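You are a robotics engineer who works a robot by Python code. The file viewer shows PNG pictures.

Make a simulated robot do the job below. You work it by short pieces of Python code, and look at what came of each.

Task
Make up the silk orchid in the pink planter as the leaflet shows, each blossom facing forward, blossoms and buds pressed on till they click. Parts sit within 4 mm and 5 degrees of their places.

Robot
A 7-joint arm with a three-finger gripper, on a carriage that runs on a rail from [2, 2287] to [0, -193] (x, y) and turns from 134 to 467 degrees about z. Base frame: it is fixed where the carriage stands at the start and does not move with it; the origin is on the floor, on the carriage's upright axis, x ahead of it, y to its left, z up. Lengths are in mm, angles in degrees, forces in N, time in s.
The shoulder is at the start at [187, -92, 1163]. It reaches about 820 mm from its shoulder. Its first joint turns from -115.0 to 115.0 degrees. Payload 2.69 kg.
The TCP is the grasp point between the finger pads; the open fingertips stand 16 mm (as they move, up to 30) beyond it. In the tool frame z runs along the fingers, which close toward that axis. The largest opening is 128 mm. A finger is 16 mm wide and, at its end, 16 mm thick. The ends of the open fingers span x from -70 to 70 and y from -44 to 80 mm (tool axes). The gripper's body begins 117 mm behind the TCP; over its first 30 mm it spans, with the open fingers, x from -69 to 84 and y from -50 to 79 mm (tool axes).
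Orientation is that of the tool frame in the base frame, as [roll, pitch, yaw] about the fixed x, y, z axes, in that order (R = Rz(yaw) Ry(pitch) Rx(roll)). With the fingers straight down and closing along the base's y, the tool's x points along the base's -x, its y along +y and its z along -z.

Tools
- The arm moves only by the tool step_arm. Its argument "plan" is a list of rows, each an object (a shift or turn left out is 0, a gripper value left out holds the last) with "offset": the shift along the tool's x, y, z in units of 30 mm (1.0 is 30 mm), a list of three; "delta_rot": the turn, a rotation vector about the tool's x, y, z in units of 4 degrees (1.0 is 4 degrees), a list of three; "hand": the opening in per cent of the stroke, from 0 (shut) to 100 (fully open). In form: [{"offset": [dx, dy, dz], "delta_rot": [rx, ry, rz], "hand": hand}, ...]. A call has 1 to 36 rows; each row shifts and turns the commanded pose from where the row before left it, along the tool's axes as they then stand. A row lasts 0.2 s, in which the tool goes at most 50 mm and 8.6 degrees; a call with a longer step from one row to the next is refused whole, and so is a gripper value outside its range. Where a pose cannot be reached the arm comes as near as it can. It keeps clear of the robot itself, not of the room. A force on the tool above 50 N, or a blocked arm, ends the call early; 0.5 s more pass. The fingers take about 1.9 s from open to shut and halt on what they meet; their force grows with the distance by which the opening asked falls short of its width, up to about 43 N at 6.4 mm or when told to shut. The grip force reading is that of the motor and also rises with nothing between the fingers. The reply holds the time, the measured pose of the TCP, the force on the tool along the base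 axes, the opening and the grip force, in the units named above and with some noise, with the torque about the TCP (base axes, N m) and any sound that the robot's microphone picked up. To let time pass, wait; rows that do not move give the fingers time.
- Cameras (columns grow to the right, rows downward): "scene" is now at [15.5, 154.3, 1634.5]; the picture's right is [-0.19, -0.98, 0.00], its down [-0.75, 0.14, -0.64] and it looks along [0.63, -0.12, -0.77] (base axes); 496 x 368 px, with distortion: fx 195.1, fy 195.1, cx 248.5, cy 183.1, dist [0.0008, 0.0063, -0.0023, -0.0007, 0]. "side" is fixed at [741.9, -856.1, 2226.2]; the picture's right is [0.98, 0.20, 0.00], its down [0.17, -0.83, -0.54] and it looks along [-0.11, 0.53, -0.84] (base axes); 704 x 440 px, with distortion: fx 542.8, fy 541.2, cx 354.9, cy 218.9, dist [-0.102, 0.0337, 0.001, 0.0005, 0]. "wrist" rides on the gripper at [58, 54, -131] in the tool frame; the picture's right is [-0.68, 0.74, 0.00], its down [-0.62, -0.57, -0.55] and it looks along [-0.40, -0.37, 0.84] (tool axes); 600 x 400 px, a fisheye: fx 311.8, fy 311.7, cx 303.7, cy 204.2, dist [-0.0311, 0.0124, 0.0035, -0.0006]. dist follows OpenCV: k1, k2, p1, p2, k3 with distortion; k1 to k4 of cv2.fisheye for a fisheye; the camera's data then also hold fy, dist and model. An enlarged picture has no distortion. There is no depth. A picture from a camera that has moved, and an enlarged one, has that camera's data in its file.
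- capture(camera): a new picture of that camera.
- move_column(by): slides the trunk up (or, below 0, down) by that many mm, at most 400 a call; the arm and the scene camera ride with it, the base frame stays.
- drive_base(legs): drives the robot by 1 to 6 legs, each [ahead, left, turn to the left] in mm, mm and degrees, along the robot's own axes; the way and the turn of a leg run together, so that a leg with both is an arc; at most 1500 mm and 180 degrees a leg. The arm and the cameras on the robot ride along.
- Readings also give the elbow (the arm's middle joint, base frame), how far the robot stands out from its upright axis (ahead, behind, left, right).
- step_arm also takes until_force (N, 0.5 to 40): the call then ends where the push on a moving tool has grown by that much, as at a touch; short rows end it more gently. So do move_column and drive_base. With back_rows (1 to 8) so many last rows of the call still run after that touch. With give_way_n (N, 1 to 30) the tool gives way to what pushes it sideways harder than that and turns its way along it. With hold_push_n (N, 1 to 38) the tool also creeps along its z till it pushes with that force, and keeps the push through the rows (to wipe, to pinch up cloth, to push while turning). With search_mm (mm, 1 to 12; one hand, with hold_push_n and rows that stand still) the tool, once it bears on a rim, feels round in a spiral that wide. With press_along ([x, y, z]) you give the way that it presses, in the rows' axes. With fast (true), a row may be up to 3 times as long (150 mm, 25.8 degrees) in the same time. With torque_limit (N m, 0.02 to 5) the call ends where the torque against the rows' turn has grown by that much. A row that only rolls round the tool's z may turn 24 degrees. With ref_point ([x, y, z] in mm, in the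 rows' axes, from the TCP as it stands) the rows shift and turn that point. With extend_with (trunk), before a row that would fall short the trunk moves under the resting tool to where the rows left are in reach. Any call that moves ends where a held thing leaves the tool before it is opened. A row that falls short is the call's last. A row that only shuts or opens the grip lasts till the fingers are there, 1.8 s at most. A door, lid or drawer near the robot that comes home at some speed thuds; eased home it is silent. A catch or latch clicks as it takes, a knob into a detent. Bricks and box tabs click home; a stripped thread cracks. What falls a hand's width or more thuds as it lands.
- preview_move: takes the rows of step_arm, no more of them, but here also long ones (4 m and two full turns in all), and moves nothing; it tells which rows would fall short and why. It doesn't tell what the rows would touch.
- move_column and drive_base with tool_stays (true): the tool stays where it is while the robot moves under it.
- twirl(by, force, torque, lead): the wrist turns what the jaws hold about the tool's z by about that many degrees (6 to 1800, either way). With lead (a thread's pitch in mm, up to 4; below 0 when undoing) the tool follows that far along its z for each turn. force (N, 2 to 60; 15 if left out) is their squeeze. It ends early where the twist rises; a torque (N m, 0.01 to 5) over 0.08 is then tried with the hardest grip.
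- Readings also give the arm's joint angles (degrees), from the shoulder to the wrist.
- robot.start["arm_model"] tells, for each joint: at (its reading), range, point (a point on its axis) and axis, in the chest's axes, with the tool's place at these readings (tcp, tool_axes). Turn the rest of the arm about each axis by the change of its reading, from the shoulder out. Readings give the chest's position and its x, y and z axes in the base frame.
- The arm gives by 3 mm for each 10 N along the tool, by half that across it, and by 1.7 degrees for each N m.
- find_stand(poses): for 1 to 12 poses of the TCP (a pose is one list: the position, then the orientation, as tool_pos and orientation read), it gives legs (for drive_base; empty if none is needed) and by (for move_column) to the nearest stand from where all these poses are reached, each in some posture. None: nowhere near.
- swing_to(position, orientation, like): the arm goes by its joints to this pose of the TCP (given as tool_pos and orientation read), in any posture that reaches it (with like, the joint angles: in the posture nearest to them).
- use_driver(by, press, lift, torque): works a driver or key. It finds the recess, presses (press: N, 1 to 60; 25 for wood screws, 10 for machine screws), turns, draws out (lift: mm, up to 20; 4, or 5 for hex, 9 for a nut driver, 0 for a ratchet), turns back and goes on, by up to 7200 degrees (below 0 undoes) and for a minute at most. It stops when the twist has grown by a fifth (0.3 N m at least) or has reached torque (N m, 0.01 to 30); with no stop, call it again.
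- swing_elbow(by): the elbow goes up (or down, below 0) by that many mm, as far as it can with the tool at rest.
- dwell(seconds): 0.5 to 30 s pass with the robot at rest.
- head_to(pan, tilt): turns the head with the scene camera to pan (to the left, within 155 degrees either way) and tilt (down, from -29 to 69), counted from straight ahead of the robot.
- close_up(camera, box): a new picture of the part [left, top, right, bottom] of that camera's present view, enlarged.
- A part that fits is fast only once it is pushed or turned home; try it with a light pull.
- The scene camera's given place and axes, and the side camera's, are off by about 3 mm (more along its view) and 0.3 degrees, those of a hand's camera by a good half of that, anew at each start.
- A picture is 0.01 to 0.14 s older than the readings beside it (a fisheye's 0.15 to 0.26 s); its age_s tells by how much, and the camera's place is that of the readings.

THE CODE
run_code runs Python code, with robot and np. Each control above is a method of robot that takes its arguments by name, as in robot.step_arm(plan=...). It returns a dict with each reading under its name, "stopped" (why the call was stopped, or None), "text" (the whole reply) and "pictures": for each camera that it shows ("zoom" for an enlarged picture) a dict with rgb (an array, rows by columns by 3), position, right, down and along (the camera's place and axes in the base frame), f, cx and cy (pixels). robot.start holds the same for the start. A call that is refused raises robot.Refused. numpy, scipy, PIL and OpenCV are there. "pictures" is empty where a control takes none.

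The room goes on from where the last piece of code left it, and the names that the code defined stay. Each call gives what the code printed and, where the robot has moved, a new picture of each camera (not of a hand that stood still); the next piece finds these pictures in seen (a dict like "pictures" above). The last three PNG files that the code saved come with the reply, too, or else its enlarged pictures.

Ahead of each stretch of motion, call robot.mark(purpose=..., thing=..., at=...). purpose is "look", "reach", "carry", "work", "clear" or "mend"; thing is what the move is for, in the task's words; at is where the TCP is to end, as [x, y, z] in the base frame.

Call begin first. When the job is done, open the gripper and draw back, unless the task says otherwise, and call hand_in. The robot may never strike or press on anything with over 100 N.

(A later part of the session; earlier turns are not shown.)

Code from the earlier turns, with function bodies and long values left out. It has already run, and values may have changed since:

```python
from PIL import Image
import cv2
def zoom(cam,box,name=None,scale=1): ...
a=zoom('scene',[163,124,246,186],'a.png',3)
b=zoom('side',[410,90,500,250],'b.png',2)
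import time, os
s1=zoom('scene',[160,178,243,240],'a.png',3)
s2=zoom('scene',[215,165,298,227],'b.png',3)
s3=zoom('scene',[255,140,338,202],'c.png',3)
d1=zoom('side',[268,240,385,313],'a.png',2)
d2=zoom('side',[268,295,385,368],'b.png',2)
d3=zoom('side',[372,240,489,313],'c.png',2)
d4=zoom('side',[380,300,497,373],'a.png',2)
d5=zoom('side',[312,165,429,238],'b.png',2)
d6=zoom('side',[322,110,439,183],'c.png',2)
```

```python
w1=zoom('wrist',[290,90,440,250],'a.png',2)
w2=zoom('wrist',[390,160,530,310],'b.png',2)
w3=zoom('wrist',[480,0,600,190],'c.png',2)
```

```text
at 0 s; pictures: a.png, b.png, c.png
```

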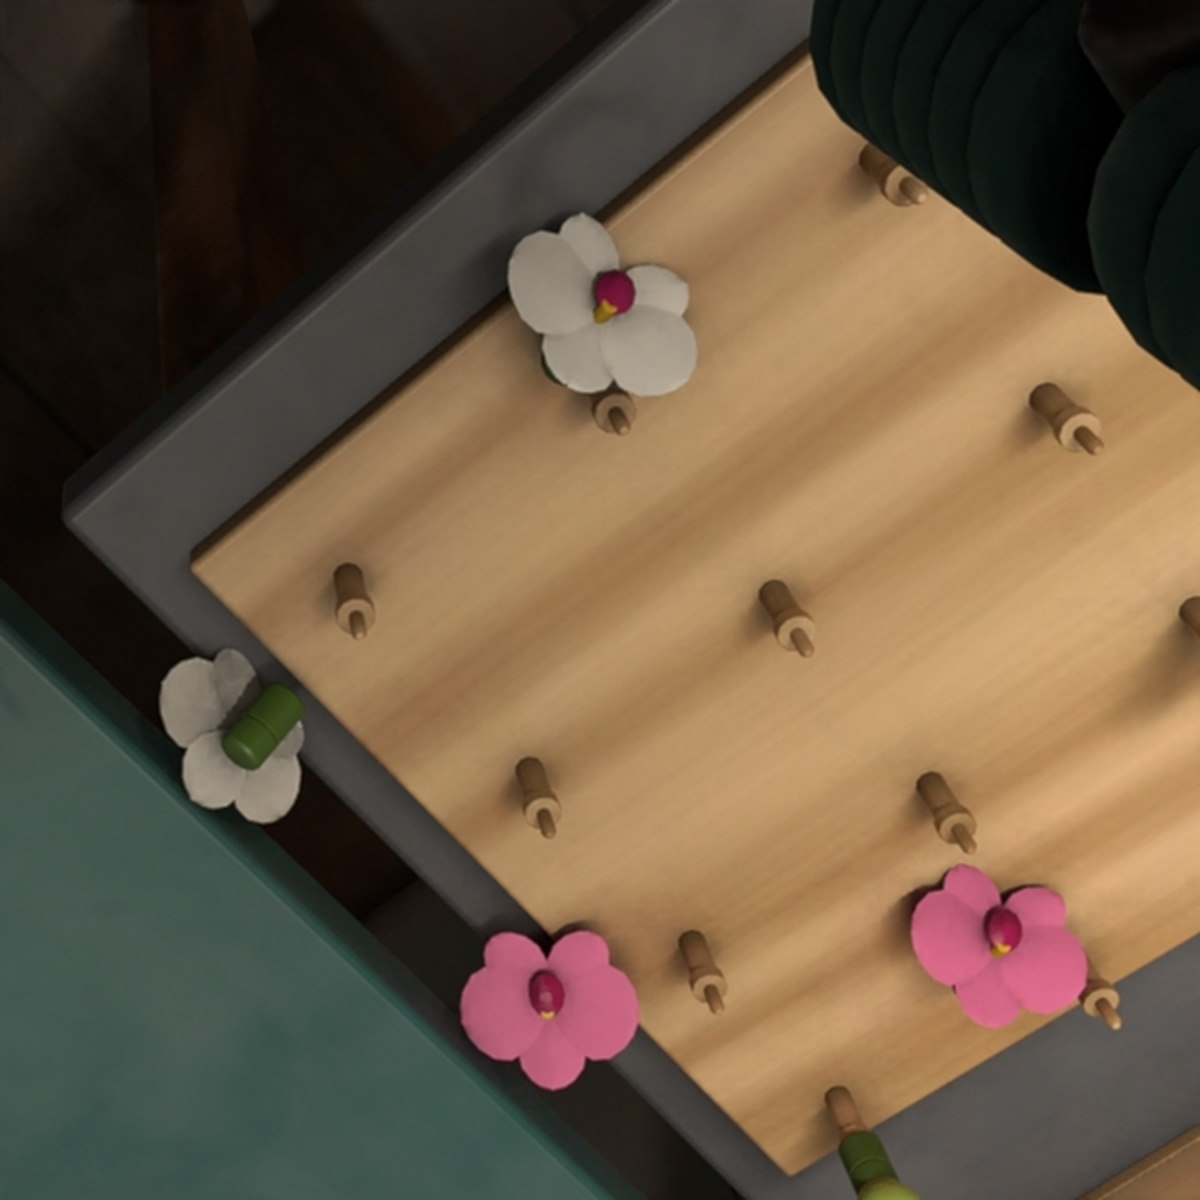

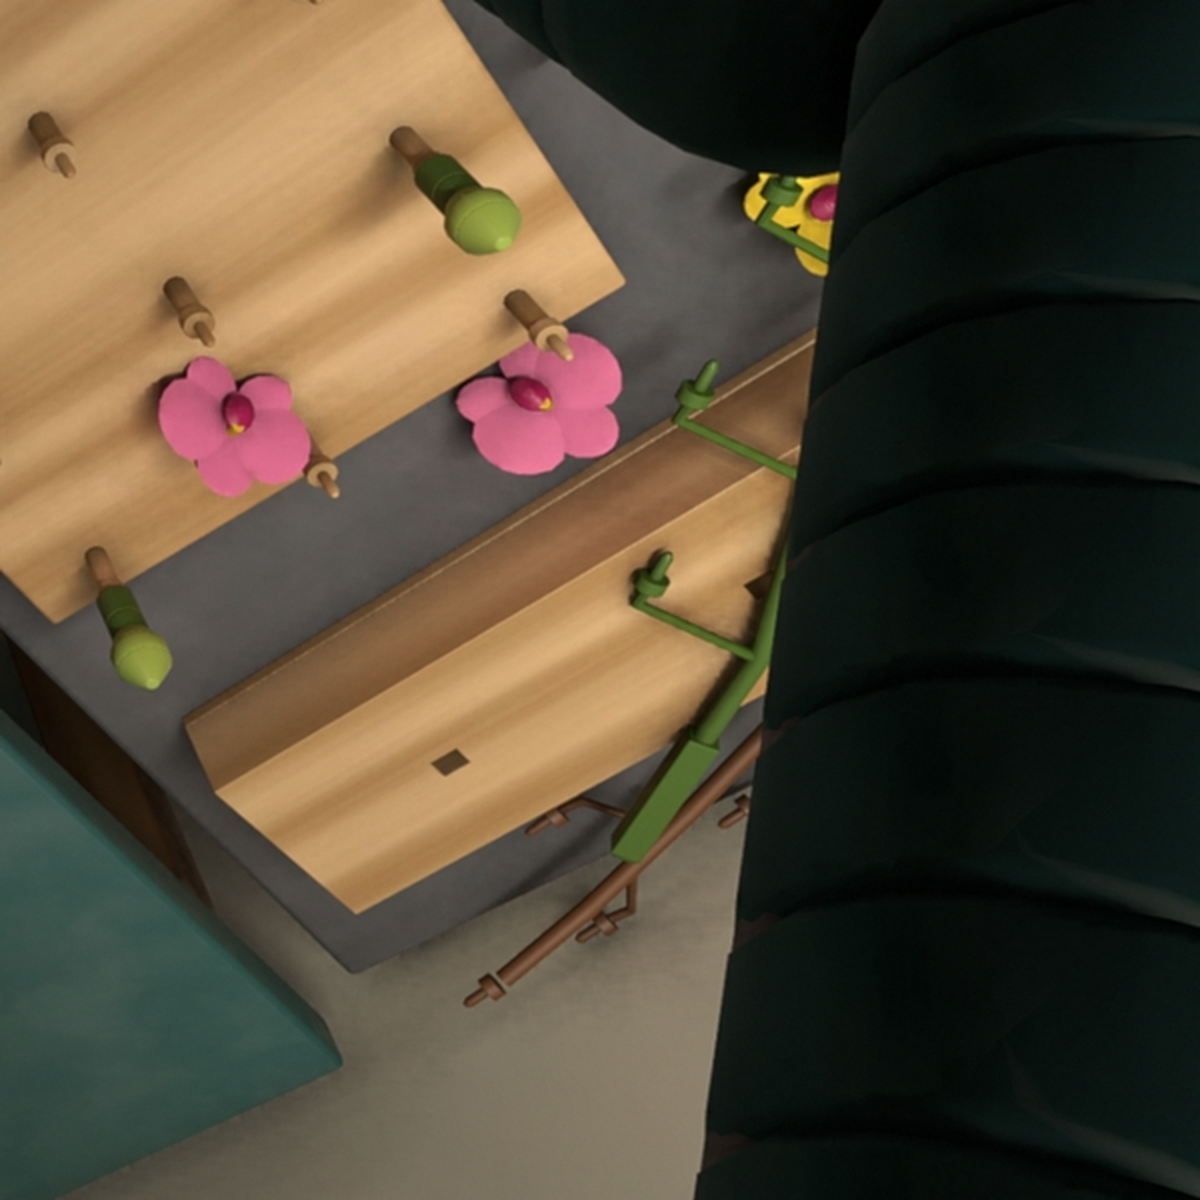

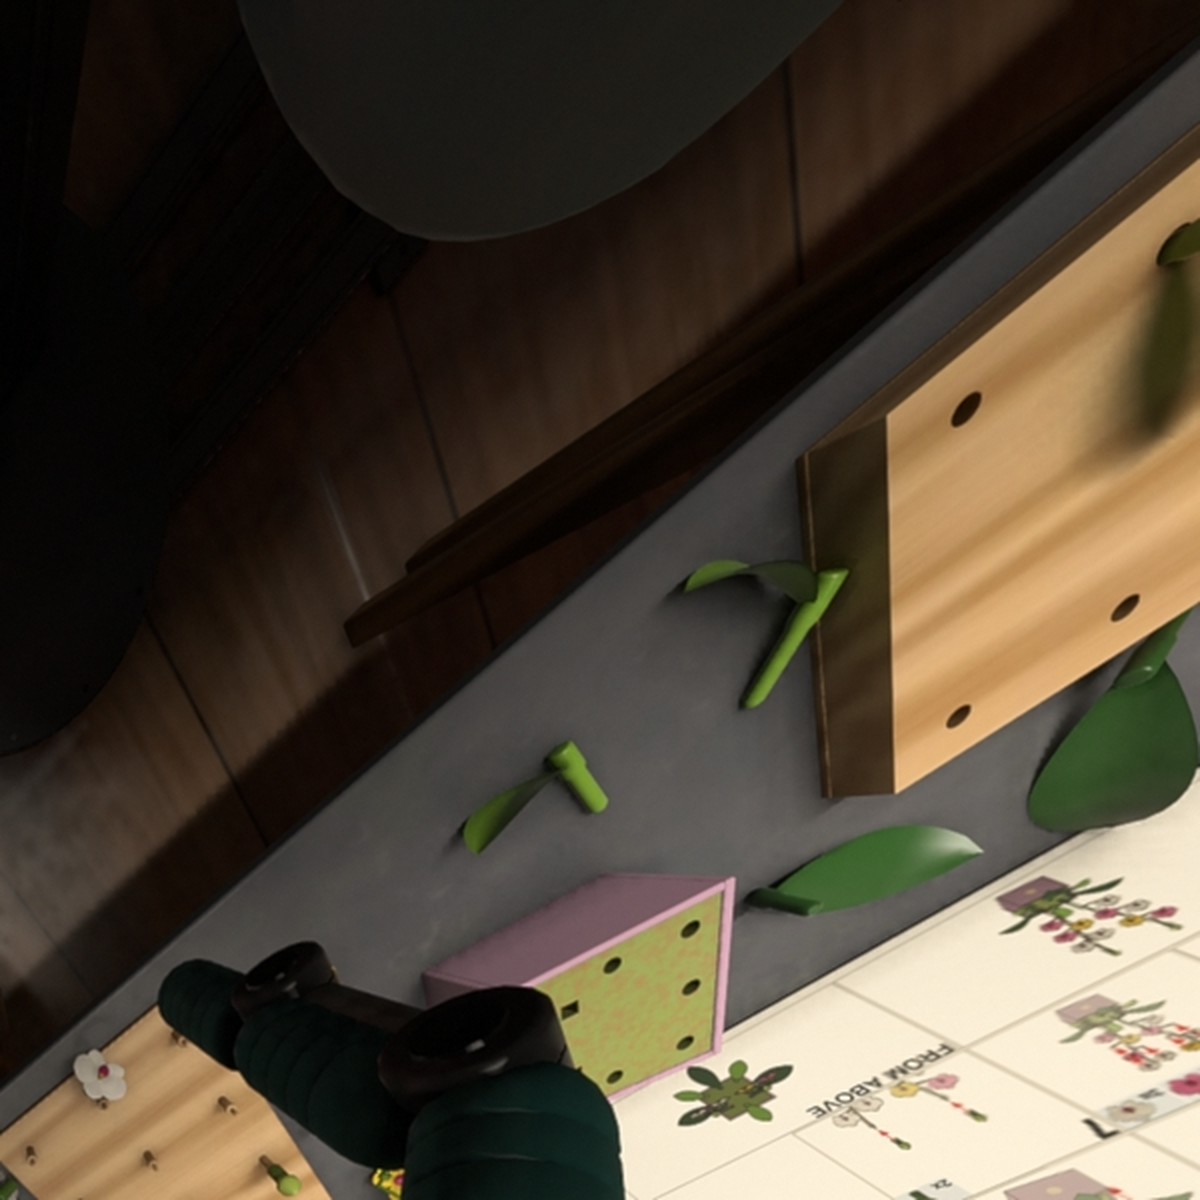

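```python
from scipy.spatial.transform import Rotation as Rot
from scipy.optimize import least_squares
np.set_printoptions(precision=2,suppress=True,linewidth=160)
def camR(p):
    M=np.array([p['right'],p['down'],p['along']],float).T
    u,s,vt=np.linalg.svd(M); return u@vt
def ray(p,uv,sc=1):
    u=(uv[0]+0.5)/sc-0.5; v=(uv[1]+0.5)/sc-0.5
    d=camR(p)@np.array([(u-p['cx'])/p['f'],(v-p['cy'])/p['f'],1.0])
    return np.array(p['position'],float),d/np.linalg.norm(d)
def tri(rays):
    A=np.zeros((3,3));b=np.zeros(3)
    for o,d in rays:
        M=np.eye(3)-np.outer(d,d);A+=M;b+=M@o
    X=np.linalg.solve(A,b)
    return X,[float(np.round(np.linalg.norm(np.cross(X-o,d)),2)) for o,d in rays]
def onz(r,z):
    o,d=r; return o+d*(z-o[2])/d[2]
def proj(p,X,sc=1):
    c=(np.asarray(X,float)-p['position'])@camR(p)
    uv=np.stack([c[...,0]/c[...,2]*p['f']+p['cx'],c[...,1]/c[...,2]*p['f']+p['cy']],-1)
    return (uv+0.5)*sc-0.5
H={'FL':((469,311),(971,506)),'FM':((460,429),(811,448)),'FR':((464,554),(648,402)),'L':((618,304),(921,644)),'R':((623,558),(579,533)),'SL':((709,351),(818,704)),'SR':((715,506),(609,635)),'B':((782,426),(685,732))}
for k,(a_,b_) in H.items():
    print(k,*tri([ray(s2,a_,3),ray(d5,b_,2)]))
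print('leaf rack')
for a_,b_ in [((315,561),(769,281)),((569,522),(728,464)),((819,484),(684,653)),((847,1002),(126,564)),((920,398),(755,751)),((210,503),(871,218))]:
    print(*tri([ray(s1,a_,3),ray(d6,b_,2)]))
print('stem rack')
for a_,b_,c_ in [((755,334),(581,446),(450,762)),((883,209),(782,770),(357,913)),((1003,398),(342,711),(217,793)),((977,476),(330,764),(185,722))]:
    print(*tri([ray(s3,a_,3),ray(d4,b_,2)]),*tri([ray(s3,a_,3),ray(d4,b_,2),ray(w2,c_,2)]))
```

```text
FL [671.42  68.73 848.56] [0.62, 0.62]
FM [628.45  78.42 848.21] [0.68, 0.68]
FR [584.87  84.44 847.71] [0.68, 0.68]
L [665.9   25.07 848.58] [0.54, 0.54]
R [575.32  41.18 847.72] [0.55, 0.55]
SL [643.61   2.41 848.35] [0.36, 0.36]
SR [588.51  12.37 847.65] [0.27, 0.27]
B [612.58 -12.37 848.27] [0.22, 0.22]
leaf rack
[596.13 404.05 799.78] [1.81, 1.81]
[596.33 334.18 799.34] [1.69, 1.69]
[596.07 264.15 799.48] [1.47, 1.47]
[436.16 265.19 797.7 ] [1.39, 1.39]
[621.14 234.1  799.23] [1.09, 1.09]
[621.25 433.97 799.99] [1.95, 1.95]
stem rack
[ 835.19 -308.1   802.83] [1.07, 1.07] [ 835.2  -305.34  801.15] [3.8, 1.48, 4.74]
[ 888.87 -375.18  803.33] [1.67, 1.67] [ 889.24 -372.17  801.25] [4.66, 1.45, 5.35]
[ 790.01 -380.83  801.95] [1.24, 1.24] [ 790.31 -378.12  800.72] [3.83, 1.47, 4.8]
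[ 790.34 -381.11  763.86] [1.38, 1.38] [ 790.67 -378.33  762.77] [3.98, 1.54, 4.97]
at 0 s; pictures: none, as the robot has not moved
```

```python
g1=zoom('side',[140,170,270,265],'a.png',2)
im=np.array(Image.open('a.png')).astype(float); Image.fromarray(np.clip((im/255)**0.5*255,0,255).astype(np.uint8)).save('a.png')
g2=zoom('scene',[280,60,496,368],'b.png',2)
im=np.array(Image.open('b.png')).astype(float); Image.fromarray(np.clip((im/255)**0.5*255,0,255).astype(np.uint8)).save('b.png')
w0=robot.start['pictures']['wrist']
Image.fromarray(np.clip((w0['rgb']/255)**0.55*255,0,255).astype(np.uint8)).resize((1500,1000),Image.LANCZOS).save('c.png')
```

```text
at 0 s; pictures: a.png, b.png, c.png
```

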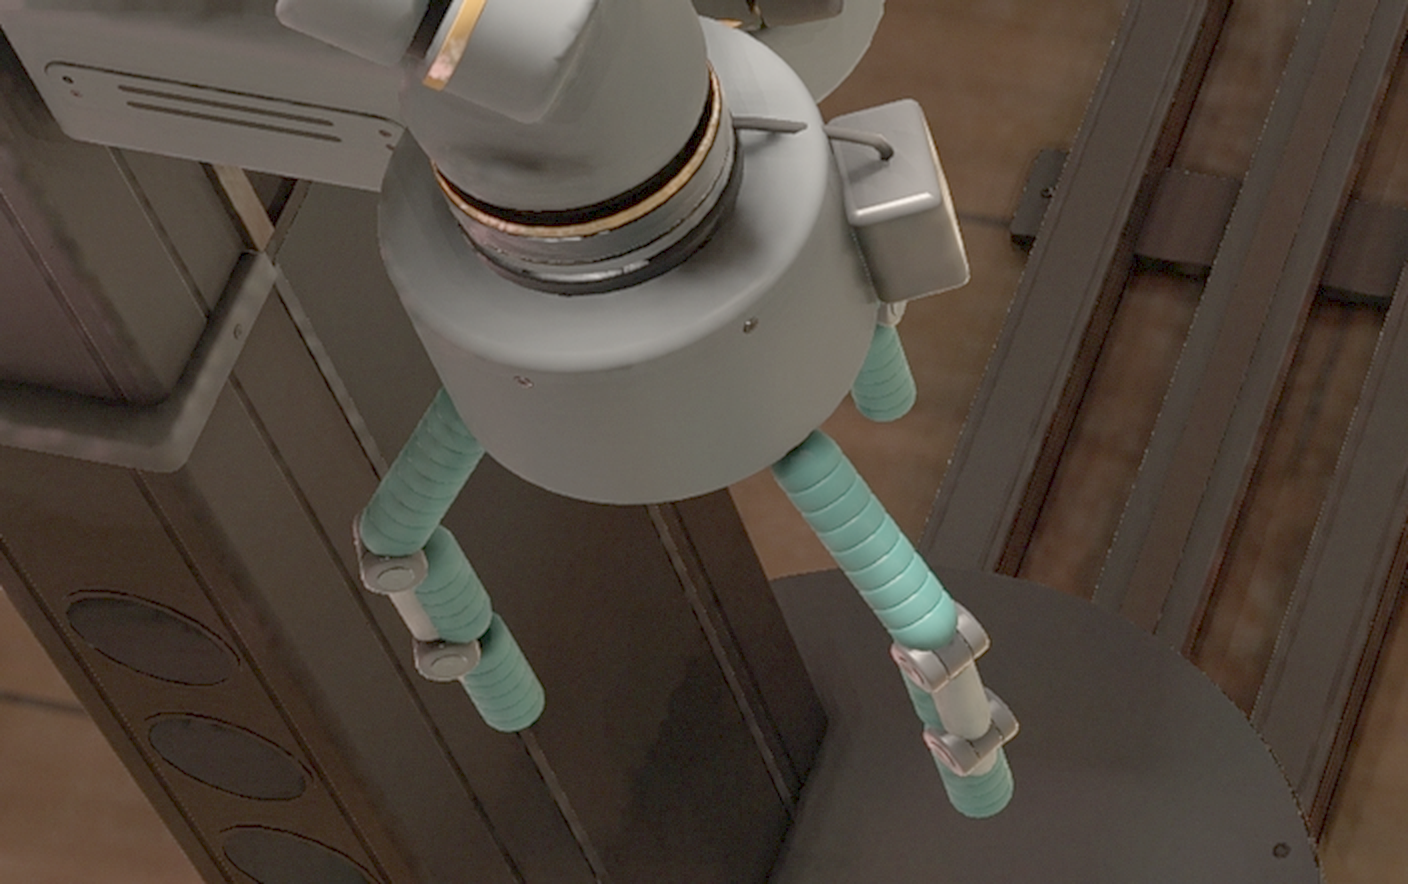

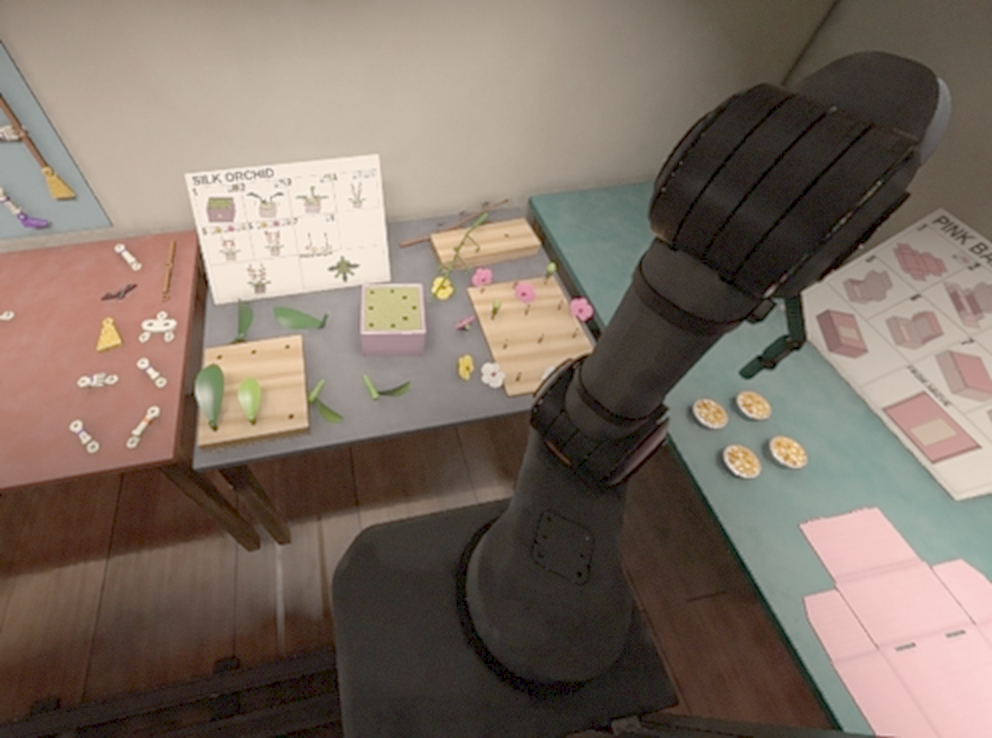

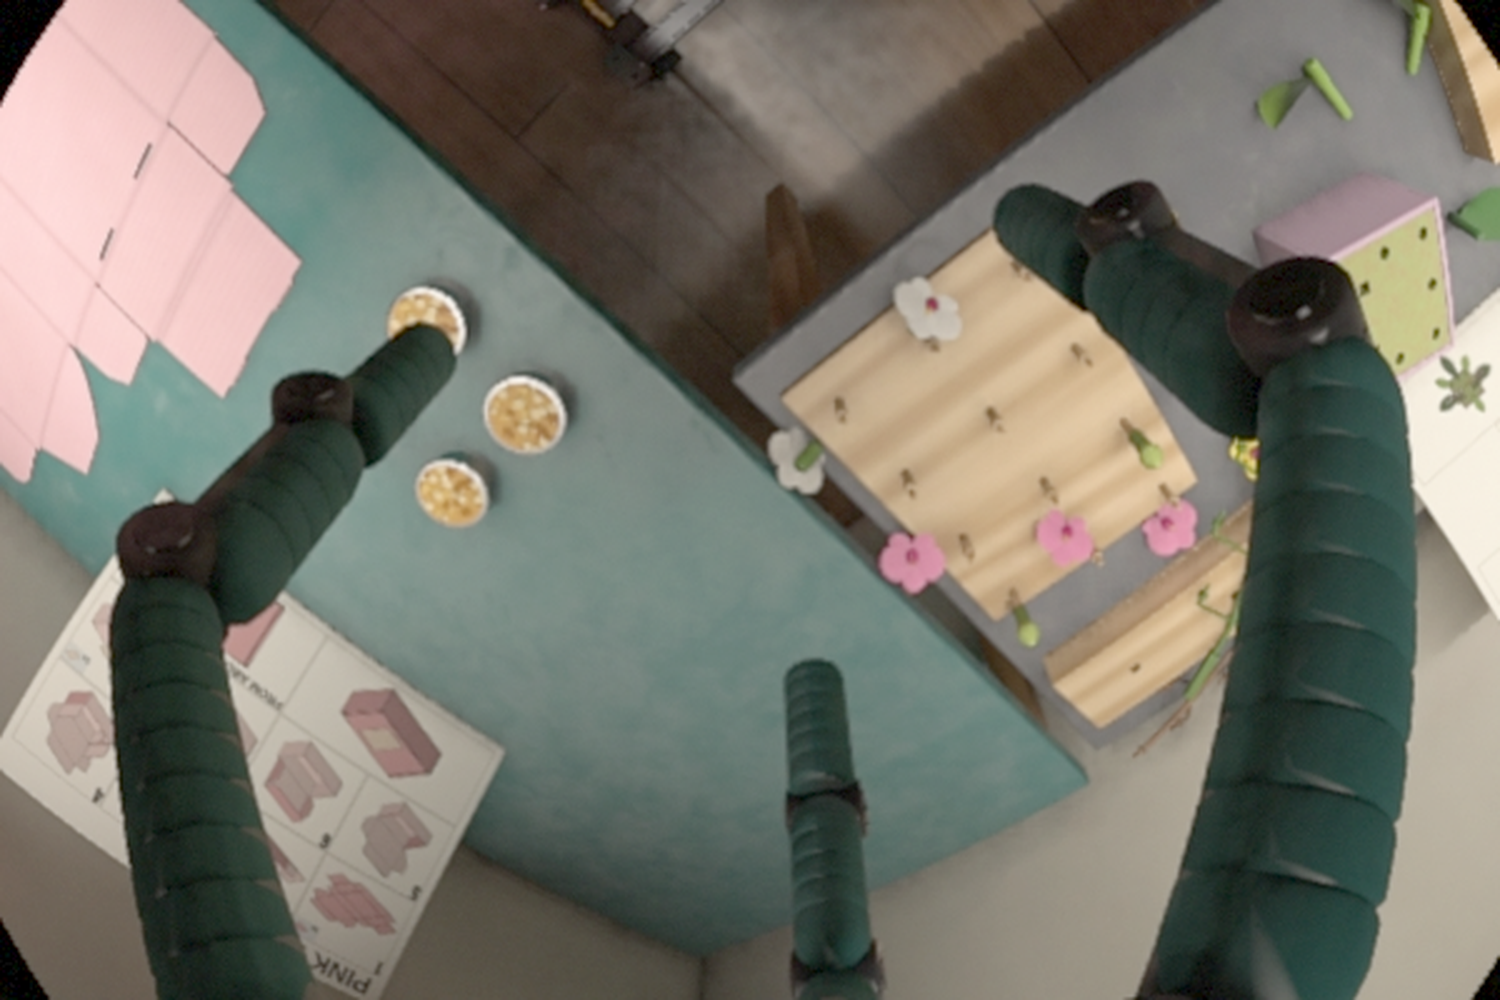

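```python
import pickle
def pose_of(r):
    T=np.eye(4);T[:3,:3]=Rot.from_euler('xyz',r['orientation'],degrees=True).as_matrix();T[:3,3]=r['tool_pos'];return T
T0=pose_of(robot.start)
for p in (s1,s2,s3,a): p['cam']='scene'
for p in (d1,d2,d3,d4,d5,d6,g1,b): p['cam']='side'
for p in (w1,w2,w3): p['cam']='wrist'; p['T']=T0
print({k:v for k,v in w1.items() if k not in('rgb','T')})
print({k:v for k,v in w2.items() if k not in('rgb','T')})
print({k:v for k,v in d1.items() if k not in('rgb','T')})
def blob(p,uv,sc,rad=14):
    # centroid of dark blob
    u=(uv[0]+.5)/sc-.5; v=(uv[1]+.5)/sc-.5
    g=p['rgb'].astype(float).sum(2)
    x0,y0=int(round(u)),int(round(v))
    ys,xs=np.mgrid[max(y0-rad,0):min(y0+rad+1,g.shape[0]),max(x0-rad,0):min(x0+rad+1,g.shape[1])]
    w=g[ys,xs]; rr=np.hypot(xs-u,ys-v)
    bg=np.median(w[(rr>rad-2)&(rr<=rad)]); fg=np.median(w[rr<2.5])
    a_=np.clip((bg-w)/(bg-fg),0,1); a_=np.clip((a_-0.3)/0.4,0,1)*(rr<=rad)
    c=np.array([(a_*xs).sum(),(a_*ys).sum()])/a_.sum()
    return (c+.5)*sc-.5, a_.sum()
OBS=[]
def ob(name,p,uv,sc,sig=1.0): OBS.append((name,p,(np.array(uv,float)+.5)/sc-.5,sig))
for k,(a_,b_) in H.items():
    c,ar=blob(s2,a_,3,10); ob(k,s2,c,3,.3)
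    c2,ar2=blob(d5,b_,2,16); ob(k,d5,c2,2,.3); print(k,c,c2,ar,ar2)
for k,a_,b_ in [('lr1',(315,561),(769,281)),('lr2',(569,522),(728,464)),('lr3',(819,484),(684,653)),('lr4',(847,1002),(126,564))]:
    ob(k,s1,blob(s1,a_,3,10)[0],3,.3); ob(k,d6,blob(d6,b_,2,15)[0],2,.3)
for k,uv in [('FR',(690,929)),('FM',(691,987)),('FL',(685,1043)),('R',(612,965)),('L',(615,1076)),('lr4',(966,409)),('lr3',(959,716)),('lr2',(1125,608))]:
    ob(k,w3,blob(w3,uv,2,8 if k[0]!='l' else 13)[0],2,.4)
ob('sr1',s3,blob(s3,(755,334),3,10)[0],3,.3);ob('sr1',d4,blob(d4,(581,446),2,20)[0],2,.4);ob('sr1',w2,blob(w2,(450,762),2,13)[0],2,.4)
for k,a_,b_,c_ in [('src1',(883,209),(782,770),(357,913)),('src2',(1003,398),(342,711),(217,793))]:
    ob(k,s3,a_,3);ob(k,d4,b_,2);ob(k,w2,c_,2)
# blossom rack corners (top)
ob('brc1',d2,(88,530),2);ob('brc1',w1,(191,566),2)
ob('brc2',d2,(1301,770),2);ob('brc2',w1,(791,1175),2);ob('brc2',s3,(1102,636),3);ob('brc2',w2,(56,624),2)
ob('brc3',d3,(209,579),2);ob('brc3',w2,(625,282),2);ob('brc3',s3,(466,731),3)
DEL={'side':np.zeros(6),'scene':np.zeros(6),'wrist':np.zeros(6)}
def campose(p,D=None):
    D=D or DEL
    R=camR(p); o=np.array(p['position'],float); d=D[p['cam']]
    if p['cam']=='wrist' and 'T' in p:
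        # correction held in the tool frame (enlarged wrist pictures may be re-aimed)
        Rt=p['T'][:3,:3]
        return Rt@Rot.from_rotvec(np.radians(d[3:])).as_matrix()@Rt.T@R, o+Rt@d[:3]
    Rm=p.get('Rm',R)
    return Rm@Rot.from_rotvec(np.radians(d[3:])).as_matrix()@Rm.T@R, o+Rm@d[:3]
def ray(p,uv,sc=1):
    R,o=campose(p)
    u=(uv[0]+0.5)/sc-0.5; v=(uv[1]+0.5)/sc-0.5
    d=R@np.array([(u-p['cx'])/p['f'],(v-p['cy'])/p['f'],1.0])
    return o,d/np.linalg.norm(d)
def proj(p,X,sc=1,D=None,Ro=None):
    R,o=Ro or campose(p,D)
    c=(np.asarray(X,float)-o)@R
    uv=np.stack([c[...,0]/c[...,2]*p['f']+p['cx'],c[...,1]/c[...,2]*p['f']+p['cy']],-1)
    return (uv+0.5)*sc-0.5
PTS={}
def BA(verbose=True,extra=None):
    names=sorted({o[0] for o in OBS if sum(1 for q in OBS if q[0]==o[0])>1})
    obs=[o for o in OBS if o[0] in names]
    X0=np.array([tri([ray(p,uv) for n,p,uv,s in obs if n==k])[0] for k in names])
    idx={k:i for i,k in enumerate(names)}
    pics={}
    for n,p,uv,s in obs: pics.setdefault(id(p),(p,[],[],[])); e=pics[id(p)]; e[1].append(idx[n]);e[2].append(uv);e[3].append(s)
    def f(x):
        D={'side':x[:6],'scene':x[6:12],'wrist':x[12:18]}; X=x[18:].reshape(-1,3)
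        res=[x[:6]/[3,3,6,.3,.3,.3],x[6:12]/[3,3,6,.3,.3,.3],x[12:18]/[1.8,1.8,2.5,.18,.18,.18]]
        for p,ii,uv,s in pics.values():
            res.append(((proj(p,X[ii],1,D)-np.array(uv))/np.array(s)[:,None]).ravel())
        if extra: res.append(extra({k:X[i] for k,i in idx.items()}))
        return np.concatenate(res)
    s=least_squares(f,np.r_[DEL['side'],DEL['scene'],DEL['wrist'],X0.ravel()],loss='soft_l1',f_scale=2)
    DEL['side']=s.x[:6];DEL['scene']=s.x[6:12];DEL['wrist']=s.x[12:18]
    for k,i in idx.items(): PTS[k]=s.x[18:].reshape(-1,3)[i]
    if verbose:
        print(DEL,'rms',np.sqrt(np.mean(s.fun[18:]**2)))
        for n,p,uv,sg in obs:
            e=proj(p,PTS[n])-uv
            if np.linalg.norm(e)>3*sg: print('out',n,p['cam'],e)
def level(P):
    r=[]
    for grp in (['FL','FM','FR','L','R','SL','SR','B'],['lr1','lr2','lr3','lr4'],['sr1','src1','src2'],['brc1','brc2','brc3']):
        z=np.array([P[k][2] for k in grp]); r+=list((z-z.mean())/0.1)
    return np.array(r)
BA(extra=level)
for k,v in PTS.items(): print(k,v)
```

```text
{'position': array([ 228.7, -233.5, 1276.5]), 'right': array([0.68, 0.74, 0.  ]), 'down': array([ 0.62, -0.56,  0.55]), 'along': array([ 0.41, -0.37, -0.84]), 'f': 1041.1, 'cx': 65.2, 'cy': 433.8, 'age_s': 0.235, 'cam': 'wrist'}
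{'position': array([ 228.7, -233.5, 1276.5]), 'right': array([0.68, 0.74, 0.  ]), 'down': array([ 0.62, -0.56,  0.55]), 'along': array([ 0.41, -0.37, -0.84]), 'f': 894.1, 'cx': -255.9, 'cy': 179.4, 'age_s': 0.235, 'cam': 'wrist'}
{'position': array([ 741.9, -856.1, 2226.2]), 'right': array([0.98, 0.2 , 0.  ]), 'down': array([ 0.17, -0.83, -0.54]), 'along': array([-0.11,  0.53, -0.84]), 'f': 3252.0, 'cx': 523.3, 'cy': -126.7, 'age_s': 0.033, 'cam': 'side'}
FL [468.93 310.76] [970.81 506.27] 84.623046875 275.37650200267024
FM [459.74 429.23] [811.04 448.11] 95.10606060606061 271.8515625
FR [464.43 554.34] [647.47 402.55] 101.59629981024669 269.16022099447514
L [618.45 304.33] [920.55 644.35] 86.12250996015936 285.6584880636605
R [623.01 558.8 ] [578.56 532.81] 102.46640316205533 278.4287709497207
SL [708.96 351.44] [817.78 703.78] 111.87 368.00780189959295
SR [714.8  506.22] [608.22 634.99] 124.830078125 361.8497191011236
B [781.69 426.59] [684.44 732.45] 92.70873786407768 295.677897574124
{'side': array([ 0.13, -1.62, -1.04,  0.14, -0.07,  0.12]), 'scene': array([-0.12,  0.55,  2.23, -0.09, -0.2 , -0.18]), 'wrist': array([-0.06, -0.48,  0.2 ,  0.04, -0.03,  0.11])} rms 0.22946986087482268
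B [609.56  -7.68 850.07]
FL [668.44  73.31 850.08]
FM [625.43  82.92 850.08]
FR [581.72  88.57 850.08]
L [662.84  29.64 850.07]
R [572.15  45.6  850.08]
SL [640.6    7.16 850.07]
SR [585.41  16.86 850.06]
brc1 [ 413.05 -381.33  773.17]
brc2 [ 702.39 -381.48  773.18]
brc3 [ 701.75 -162.88  773.18]
lr1 [592.87 407.62 802.24]
lr2 [592.77 337.71 802.23]
lr3 [592.7  267.72 802.23]
lr4 [432.79 268.04 802.24]
sr1 [ 832.91 -302.39  802.1 ]
src1 [ 887.29 -369.05  802.09]
src2 [ 788.04 -375.15  802.1 ]
at 0 s; pictures: none, as the robot has not moved
```

```python
def T3(*args):
    return tri([ray(p,uv,sc) for p,uv,sc in args])
K={}
def kp(n,*args):
    X,e=T3(*args);K[n]=X;print(n,X,e)
kp('A_top',(s1,(261,1050),3),(d6,(235,139),2));kp('A_tip',(s1,(268,605),3),(d6,(643,170),2))
kp('a_top',(s1,(548,1000),3),(d6,(182,318),2));kp('a_tip',(s1,(546,712),3),(d6,(457,352),2))
kp('b_top',(s1,(988,880),3),(d5,(351,63),2));kp('b_peg',(s1,(1086,737),3),(d5,(499,204),2));kp('b_tip',(s1,(1241,1017),3),(d5,(130,213),2))
kp('c_top',(s2,(497,1095),3),(d5,(199,454),2));kp('c_peg',(s2,(414,933),3),(d5,(421,455),2));kp('c_tip',(s2,(758,967),3),(d5,(166,655),2))
kp('B_top',(s1,(1074,338),3),(d5,(993,322),2));kp('B_peg',(s1,(1111,238),3),(d5,(962,242),2));kp('B_tip',(s1,(711,196),3),(d5,(1257,8),2))
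kp('C_top',(s1,(492,394),3),(d6,(940,460),2));kp('C_tip',(s1,(453,115),3),(d6,(1353,510),2))
for n in 'bcB': print(n,np.linalg.norm(K[n+'_top']-K[n+'_peg']),np.linalg.norm(K[n+'_top']-K[n+'_tip']),np.linalg.norm(K[n+'_peg']-K[n+'_tip']))
print('green stem pin tips')
kp('g_t',(s3,(177,827),3),(d3,(113,115),2))
kp('g_5',(s3,(345,775),3),(d3,(110,311),2))
kp('g_4',(s3,(240,596),3),(d3,(351,220),2))
kp('g_3',(s3,(447,624),3),(d3,(298,524),2),(w2,(713,362),2))
kp('g_2',(s3,(354,452),3),(d3,(547,450),2))
kp('g_1',(s3,(521,463),3),(d3,(527,723),2),(w2,(667,553),2))
kp('g_e1',(s3,(555,425),3),(d3,(588,808),2),(w2,(637,602),2))
kp('g_e3',(s3,(483,581),3),(d3,(356,608),2),(w2,(680,420),2))
kp('g_e5',(s3,(380,733),3),(d3,(166,390),2))
kp('g_e4',(s3,(282,556),3),(d3,(411,299),2))
kp('g_e2',(s3,(400,422),3),(d3,(609,534),2))
kp('g_bend',(s3,(455,327),3),(d3,(797,754),2))
kp('g_foot0',(s3,(612,174),3),(d4,(953,396),2),(w2,(626,858),2))
kp('g_foot1',(s3,(518,262),3),(d4,(796,174),2),(w2,(705,742),2))
print('brown')
kp('n_t',(s3,(789,67),3),(d4,(1135,805),2),(w2,(466,1003),2))
kp('n_5',(s3,(636,86),3),(d4,(1233,647),2),(w2,(578,939),2))
kp('n_4',(s3,(655,218),3),(d4,(958,558),2),(w2,(527,833),2))
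kp('n_3',(s3,(464,153),3),(d4,(1180,358),2),(w2,(721,825),2))
kp('n_1',(s3,(299,241),3),(d4,(1088,84),2))
kp('n_e1',(s3,(238,256),3),(d3,(1191,711),2))
kp('n_e3',(s3,(406,166),3),(d4,(1174,258),2))
kp('n_e5',(s3,(577,98),3),(d4,(1228,543),2))
kp('n_foot1',(s3,(135,358),3),(d3,(995,476),2))
print('table'); kp('tab1',(s3,(850,123),3),(w2,(355,972),2))
kp('plb',(s2,(848,784),3),(d1,(1000,0),2))
kp('leaflet_br',(s2,(604,229),3),(d3,(562,22),2))
kp('leaflet_tr',(a,(1445,17),3),(b,(861,629),2))
kp('leaflet_tl',(a,(0,163),3),(b,(921,29),2))
kp('leaflet_bl',(s1,(284,167),3),(b,(598,290),2))
print(onz(ray(d3,(1298,162),2),766))
```

```text
A_top [434.29 406.75 828.35] [0.94, 0.94]
A_tip [554.39 407.35 841.13] [0.27, 0.27]
a_top [434.24 337.29 828.66] [0.51, 0.51]
a_tip [513.97 337.21 832.39] [0.39, 0.39]
b_top [471.   231.73 782.72] [0.05, 0.05]
b_peg [518.73 203.09 766.96] [0.3, 0.3]
b_tip [421.54 170.36 780.02] [0.49, 0.49]
c_top [457.22 101.65 772.21] [0.35, 0.35]
c_peg [514.78 116.56 766.24] [0.33, 0.33]
c_tip [468.8   25.57 794.06] [2.63, 2.63]
B_top [659.82 193.89 762.58] [0.0, 0.0]
B_peg [650.91 177.09 820.34] [0.3, 0.3]
B_tip [716.38 298.   786.56] [0.12, 0.12]
C_top [651.3  362.72 788.78] [0.31, 0.31]
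C_tip [770.68 378.35 777.68] [1.34, 1.34]
b 57.84798820436147 78.8725197563436 103.37803663859225
c 59.76537768483791 79.99292680383556 105.68030983034276
B 60.805655154354916 120.88507253664837 141.59071508961136
green stem pin tips
g_t [657.46 -54.39 801.56] [0.25, 0.25]
g_5 [ 666.58 -110.03  803.19] [0.05, 0.05]
g_4 [721.43 -88.21 830.74] [0.19, 0.19]
g_3 [ 721.28 -158.79  803.46] [0.07, 0.43, 0.37]
g_2 [ 777.03 -140.37  829.91] [0.28, 0.28]
g_1 [ 782.79 -201.76  807.8 ] [0.21, 0.57, 0.39]
g_e1 [ 799.99 -218.93  805.45] [0.49, 0.28, 0.39]
g_e3 [ 738.67 -176.21  801.29] [0.37, 0.34, 0.53]
g_e5 [ 683.86 -126.7   799.44] [0.19, 0.19]
g_e4 [ 738.65 -105.97  828.06] [0.83, 0.83]
g_e2 [ 793.34 -159.27  826.05] [2.31, 2.31]
g_bend [ 846.67 -197.75  810.91] [0.12, 0.12]
g_foot0 [ 915.52 -275.97  809.95] [0.94, 0.33, 0.97]
g_foot1 [ 874.12 -228.67  811.21] [0.15, 0.48, 0.34]
brown
n_t [ 965.75 -361.99  804.53] [0.4, 0.14, 0.5]
n_5 [ 988.11 -313.62  785.07] [0.21, 0.28, 0.46]
n_4 [ 924.92 -301.76  776.08] [0.11, 0.11, 0.16]
n_3 [ 971.87 -242.35  777.14] [0.23, 0.26, 0.46]
n_1 [ 945.54 -172.47  767.98] [0.23, 0.23]
n_e1 [ 942.33 -148.09  767.84] [0.7, 0.7]
n_e3 [ 968.01 -218.43  778.09] [0.51, 0.51]
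n_e5 [ 984.97 -289.46  785.59] [0.06, 0.06]
n_foot1 [888.75 -96.9  774.68] [0.05, 0.05]
table
tab1 [ 976.07 -399.06  763.76] [0.24, 0.24]
plb [551.88 -15.44 753.16] [4.38, 4.38]
leaflet_br [765.23  15.43 766.76] [0.53, 0.53]
leaflet_tr [ 917.     13.52 1025.92] [0.42, 0.42]
leaflet_tl [ 920.54  433.73 1026.34] [0.01, 0.01]
leaflet_bl [769.28 434.47 766.84] [0.29, 0.29]
[956.96  12.53 766.  ]
at 0 s; pictures: none, as the robot has not moved
```

```python
def fish_ray(p,uv,sc=1):
    R,o=campose(p)
    u=(uv[0]+0.5)/sc-0.5; v=(uv[1]+0.5)/sc-0.5
    x=(u-p['cx'])/p['f'];y=(v-p['cy'])/p['fy'];td=np.hypot(x,y);k=p['dist'];t=td
    for _ in range(20): t=td/(1+k[0]*t**2+k[1]*t**4+k[2]*t**6+k[3]*t**8)
    d=R@np.array([np.sin(t)*x/td,np.sin(t)*y/td,np.cos(t)]);return o,d
w0['cam']='wrist';w0['T']=T0
def inv(T):
    Ti=np.eye(4);Ti[:3,:3]=T[:3,:3].T;Ti[:3,3]=-T[:3,:3].T@T[:3,3];return Ti
def ap(T,X): return np.asarray(X,float)@T[:3,:3].T+T[:3,3]
def cyl(X): return np.array([np.hypot(X[0],X[1]),np.degrees(np.arctan2(X[1],X[0])),X[2]])
def plane_hit(r,az,off):
    o,d=r; o=ap(inv(T0),o); d=T0[:3,:3].T@d
    n=np.array([-np.sin(np.radians(az)),np.cos(np.radians(az)),0]); t=(off-o@n)/(d@n); X=o+t*d
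    return X@np.array([np.cos(np.radians(az)),np.sin(np.radians(az)),0]),X[2]
for off in (8,9,10,11):
    print(off,'330 k1',plane_hit(fish_ray(w0,(160,530),2.5),330,off),'k2',plane_hit(fish_ray(w0,(308,388),2.5),330,off))
    print(off,'90 k1',plane_hit(fish_ray(w0,(1295,292),2.5),90,-off),'k2',plane_hit(fish_ray(w0,(1120,205),2.5),90,-off))
    print(off,'side 330 k1',plane_hit(ray(g1,(394,574),2),330,-off),'k2',plane_hit(ray(g1,(448,662),2),330,-off))
gw=zoom('wrist',[20,110,200,290],'a.png',2);gw['cam']='wrist';gw['T']=T0
gw2=zoom('wrist',[380,50,580,250],'b.png',2);gw2['cam']='wrist';gw2['T']=T0
for n in 'ab':
    im=np.array(Image.open(n+'.png')).astype(float); Image.fromarray(np.clip((im/255)**0.5*255,0,255).astype(np.uint8)).save(n+'.png')
```

```text
8 330 k1 (np.float64(87.33464448411702), np.float64(-64.69862092411675)) k2 (np.float64(86.24320932398015), np.float64(-20.06799824705304))
8 90 k1 (np.float64(85.66159588398864), np.float64(-62.54945174486599)) k2 (np.float64(84.13229843289108), np.float64(-16.363238692156656))
8 side 330 k1 (np.float64(81.71099503762306), np.float64(-73.96341635573003)) k2 (np.float64(80.7778515951476), np.float64(-31.612614180012542))
9 330 k1 (np.float64(86.42157535423713), np.float64(-65.66397974614505)) k2 (np.float64(85.34593463176013), np.float64(-21.679218237330105))
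9 90 k1 (np.float64(85.05999216870794), np.float64(-63.88538027655251)) k2 (np.float64(83.56036499099815), np.float64(-18.595237224506732))
9 side 330 k1 (np.float64(81.43982020117686), np.float64(-75.39005340486426)) k2 (np.float64(80.50799461405737), np.float64(-33.099062217397204))
10 330 k1 (np.float64(85.50850622435723), np.float64(-66.62933856817334)) k2 (np.float64(84.44865993954012), np.float64(-23.29043822760717))
10 90 k1 (np.float64(84.45838845342723), np.float64(-65.22130880823903)) k2 (np.float64(82.98843154910523), np.float64(-20.82723575685681))
10 side 330 k1 (np.float64(81.1686453647306), np.float64(-76.81669045399815)) k2 (np.float64(80.23813763296697), np.float64(-34.58551025478209))
11 330 k1 (np.float64(84.59543709447735), np.float64(-67.59469739020165)) k2 (np.float64(83.55138524732007), np.float64(-24.901658217884233))
11 90 k1 (np.float64(83.85678473814653), np.float64(-66.55723733992556)) k2 (np.float64(82.4164981072123), np.float64(-23.0592342892069))
11 side 330 k1 (np.float64(80.89747052828449), np.float64(-78.24332750313215)) k2 (np.float64(79.96828065187668), np.float64(-36.07195829216698))
at 0 s; pictures: a.png, b.png
```

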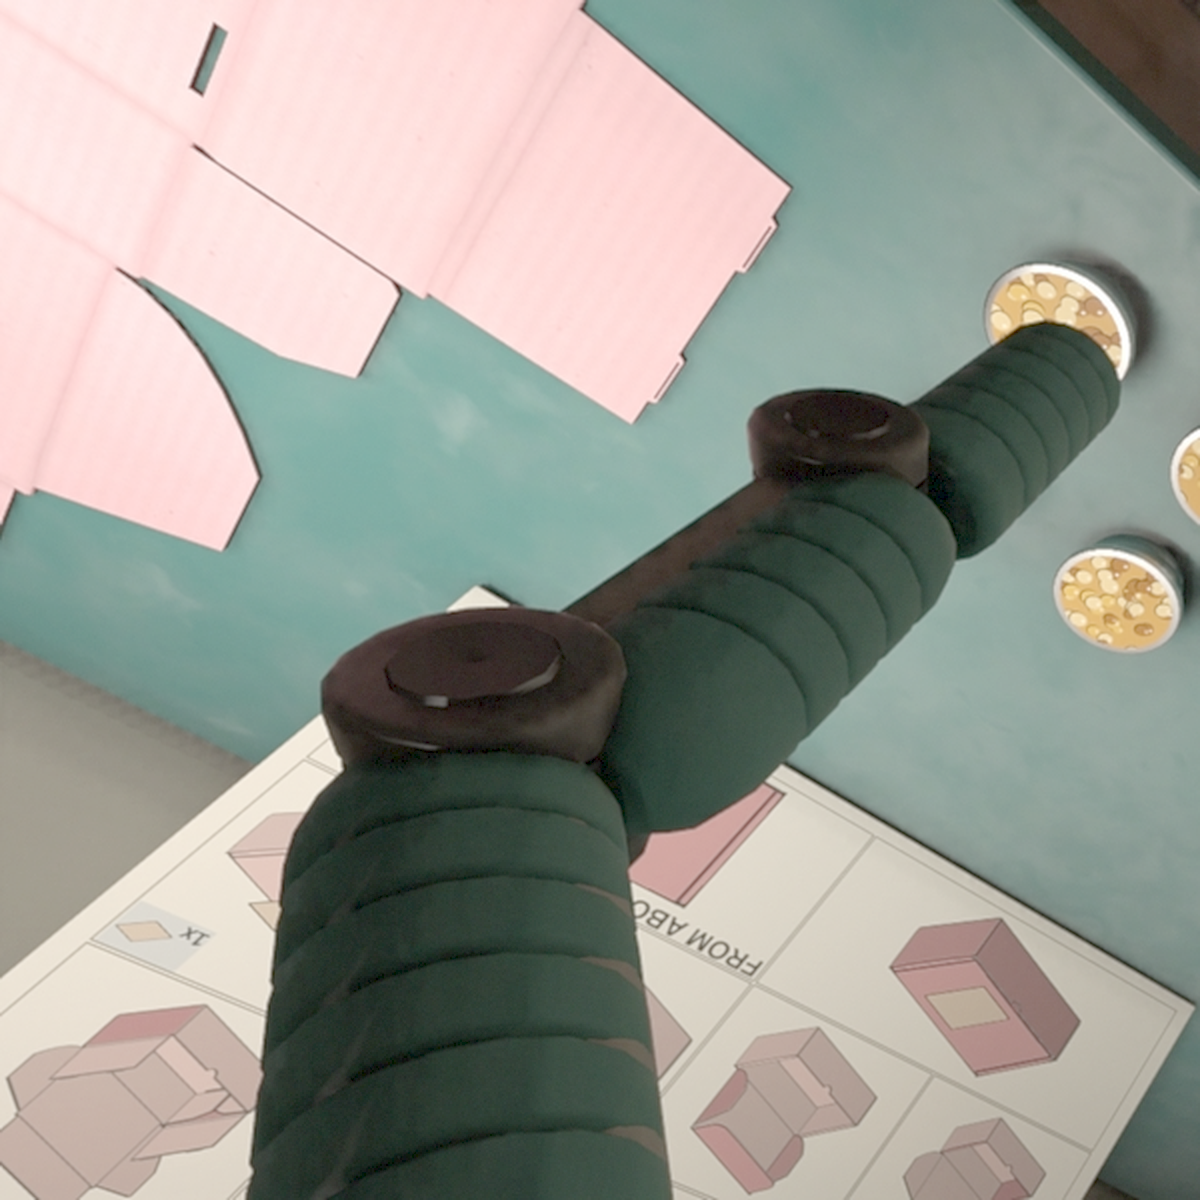

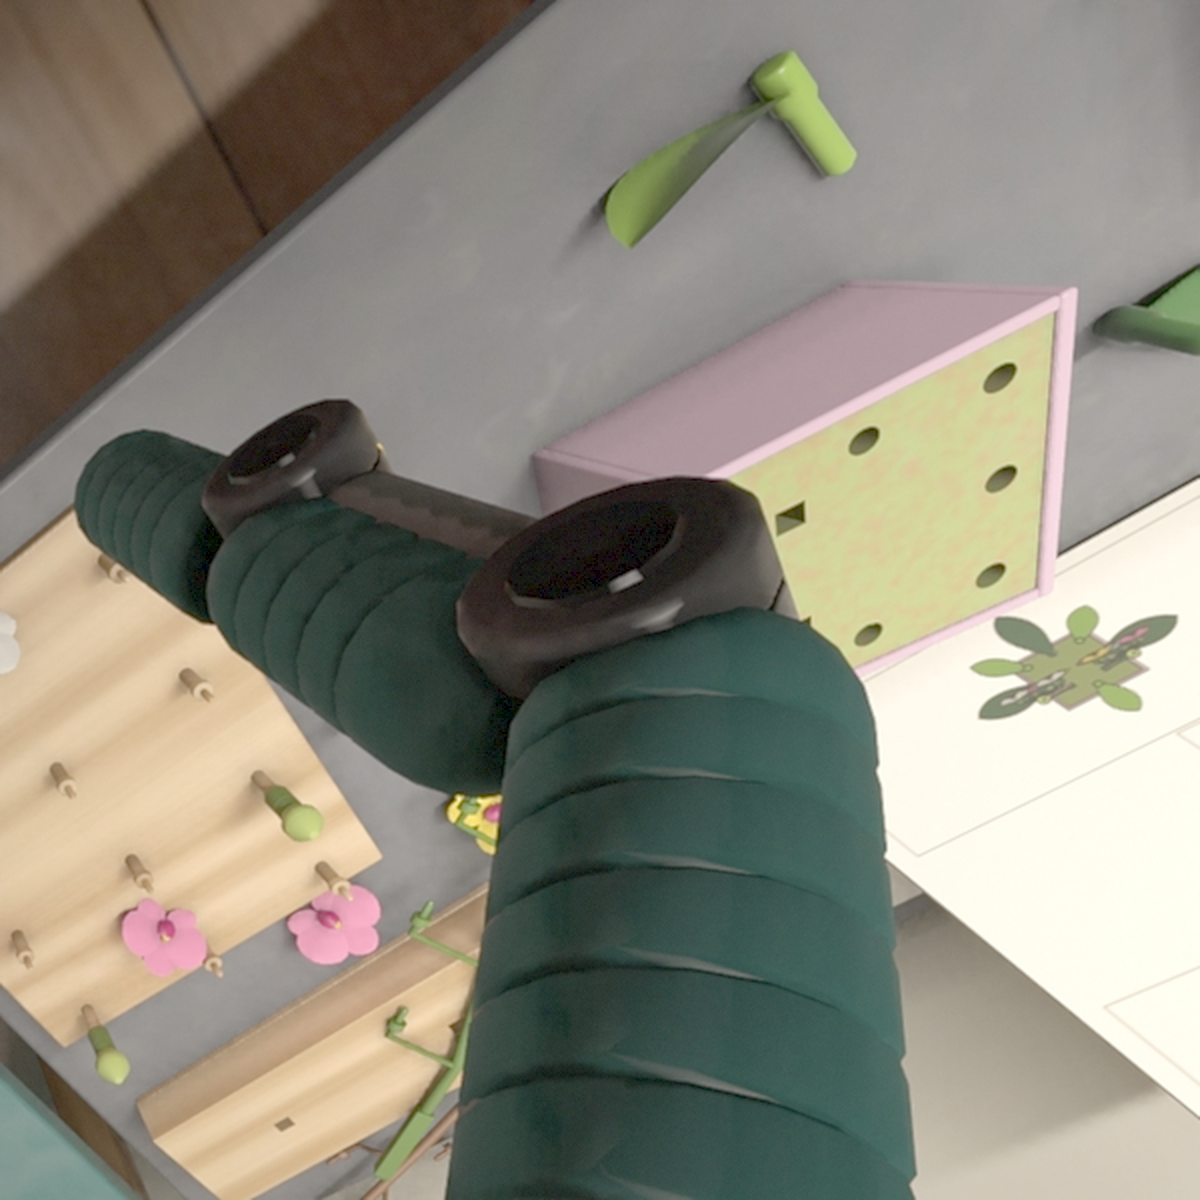

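```python
def rawproj(cam,X,T=None,p=None):
    p=p or CUR[cam]; R,o=campose(p); c=(np.asarray(X,float)-o)@R; k=p['dist']
    if cam=='wrist':
        r=np.hypot(c[...,0],c[...,1]);t=np.arctan2(r,c[...,2]);td=t*(1+k[0]*t**2+k[1]*t**4+k[2]*t**6+k[3]*t**8)
        x=td*c[...,0]/r;y=td*c[...,1]/r
    else:
        x=c[...,0]/c[...,2];y=c[...,1]/c[...,2];r2=x*x+y*y;g=1+k[0]*r2+k[1]*r2**2+k[4]*r2**3
        x,y=x*g+2*k[2]*x*y+k[3]*(r2+2*x*x),y*g+k[2]*(r2+2*y*y)+2*k[3]*x*y
    return np.stack([x*p['f']+p['cx'],y*p['fy']+p['cy']],-1)
CUR={k:dict(v,cam=k) for k,v in robot.start['pictures'].items()}; CUR['wrist']['T']=T0
STATE={'T':T0,'r':robot.start}
SZ={'scene':(496,368),'side':(704,440),'wrist':(600,400)}
def look(cam,X,rad=30):
    # enlarged picture round a point in the room
    W,Hh=SZ[cam]; p=CUR[cam]; uv=rawproj(cam,X); d=np.linalg.norm(np.asarray(X)-p['position'])
    h=max(rad/d*p['f'],10)
    if not(0<uv[0]<W and 0<uv[1]<Hh): return None
    box=[int(max(0,uv[0]-h)),int(max(0,uv[1]-h)),int(min(W,uv[0]+h+1)),int(min(Hh,uv[1]+h+1))]
    q=robot.close_up(camera=cam,box=box)['pictures']['zoom']; q['cam']=cam
    if cam=='wrist': q['T']=STATE['T']
    return q
def virt(p,X,rad=35,n=400,gamma=0.8):
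    # re-aim a picture at X: a square virtual picture with its own camera data
    R,o=campose(p); z=np.asarray(X,float)-o; d=np.linalg.norm(z); z/=d
    x=R[:,0]-z*(z@R[:,0]); x/=np.linalg.norm(x); Rv=np.array([x,np.cross(z,x),z]).T
    f=n/2/(rad/d); c=(n-1)/2
    Kv=np.array([[f,0,c],[0,f,c],[0,0,1]]);Kp=np.array([[p['f'],0,p['cx']],[0,p['f'],p['cy']],[0,0,1]])
    Hm=Kp@R.T@Rv@np.linalg.inv(Kv)
    im=cv2.warpPerspective(p['rgb'],Hm,(n,n),flags=cv2.INTER_CUBIC|cv2.WARP_INVERSE_MAP)
    R0=camR(p); Rv0=R0@R.T@Rv
    q={'rgb':im,'position':p['position'],'right':Rv0[:,0],'down':Rv0[:,1],'along':Rv0[:,2],'f':f,'cx':c,'cy':c,'cam':p['cam'],'Rm':p.get('Rm',R0)}
    if 'T' in p: q['T']=p['T']
    return q
def gam(im,g=0.7): return np.clip((im/255.)**g*255,0,255).astype(np.uint8)
def sheet(ims,cols,name,g=0.7):
    h,w=ims[0].shape[:2]; rows=(len(ims)+cols-1)//cols; S=np.zeros((rows*h,cols*w,3),np.uint8)
    for i,im in enumerate(ims): S[i//cols*h:i//cols*h+im.shape[0],i%cols*w:i%cols*w+im.shape[1]]=gam(im,g)
    Image.fromarray(S).save(name)
kp('P1',(s2,(1141,529),3),(d1,(1102,351),2))
kp('Y1',(s2,(1180,877),3),(d1,(660,187),2))
kp('W1',(s2,(1373,918),3),(d1,(513,318),2))
kp('Y2',(s2,(1003,273),3),(d3,(277,358),2))
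kp('P2',(s2,(1294,219),3),(d3,(239,737),2),(w2,(528,393),2))
kp('P3',(s3,(882,772),3),(d2,(1147,289),2),(w1,(1003,929),2))
kp('P4',(s3,(1305,892),3),(d2,(760,677),2),(w1,(547,993),2))
kp('W2',(d1,(246,680),2),(w1,(614,292),2))
kp('W3',(d2,(237,587),2),(w1,(263,727),2))
K['W4']=onz(ray(b,(726,803),2),782);print(K['W4'])
BV={}
for n in ['P1','P2','P3','P4','Y1','Y2','W1','W2','W3','W4']:
    BV[n]=[]
    for cam in ('side','scene','wrist'):
        p=look(cam,K[n],45); BV[n].append(virt(p,K[n]-[0,0,5],38,400) if p else None)
blank=np.zeros((400,400,3),np.uint8)
for f_,ns in (('a.png',['P1','P2','P3','P4']),('b.png',['Y1','Y2','W1']),('c.png',['W2','W3','W4'])):
    sheet([(BV[n][i]['rgb'] if BV[n][i] else blank) for i in range(3) for n in ns],len(ns),f_)
```

```text
P1 [ 603.85 -121.16  779.96] [0.28, 0.28]
Y1 [484.87 -97.81 779.84] [0.04, 0.04]
W1 [ 458.77 -144.67  786.55] [0.11, 0.11]
Y2 [ 708.56 -104.67  783.46] [0.31, 0.31]
P2 [ 716.22 -205.81  779.66] [0.38, 0.18, 0.44]
P3 [ 646.66 -280.47  791.  ] [0.4, 0.2, 0.53]
P4 [ 577.79 -390.11  790.52] [0.11, 0.13, 0.07]
W2 [ 420.63 -255.37  792.56] [0.17, 0.17]
W3 [ 454.65 -393.32  790.52] [0.06, 0.06]
[886.17  54.6  782.  ]
at 0 s; pictures: a.png, b.png, c.png
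```

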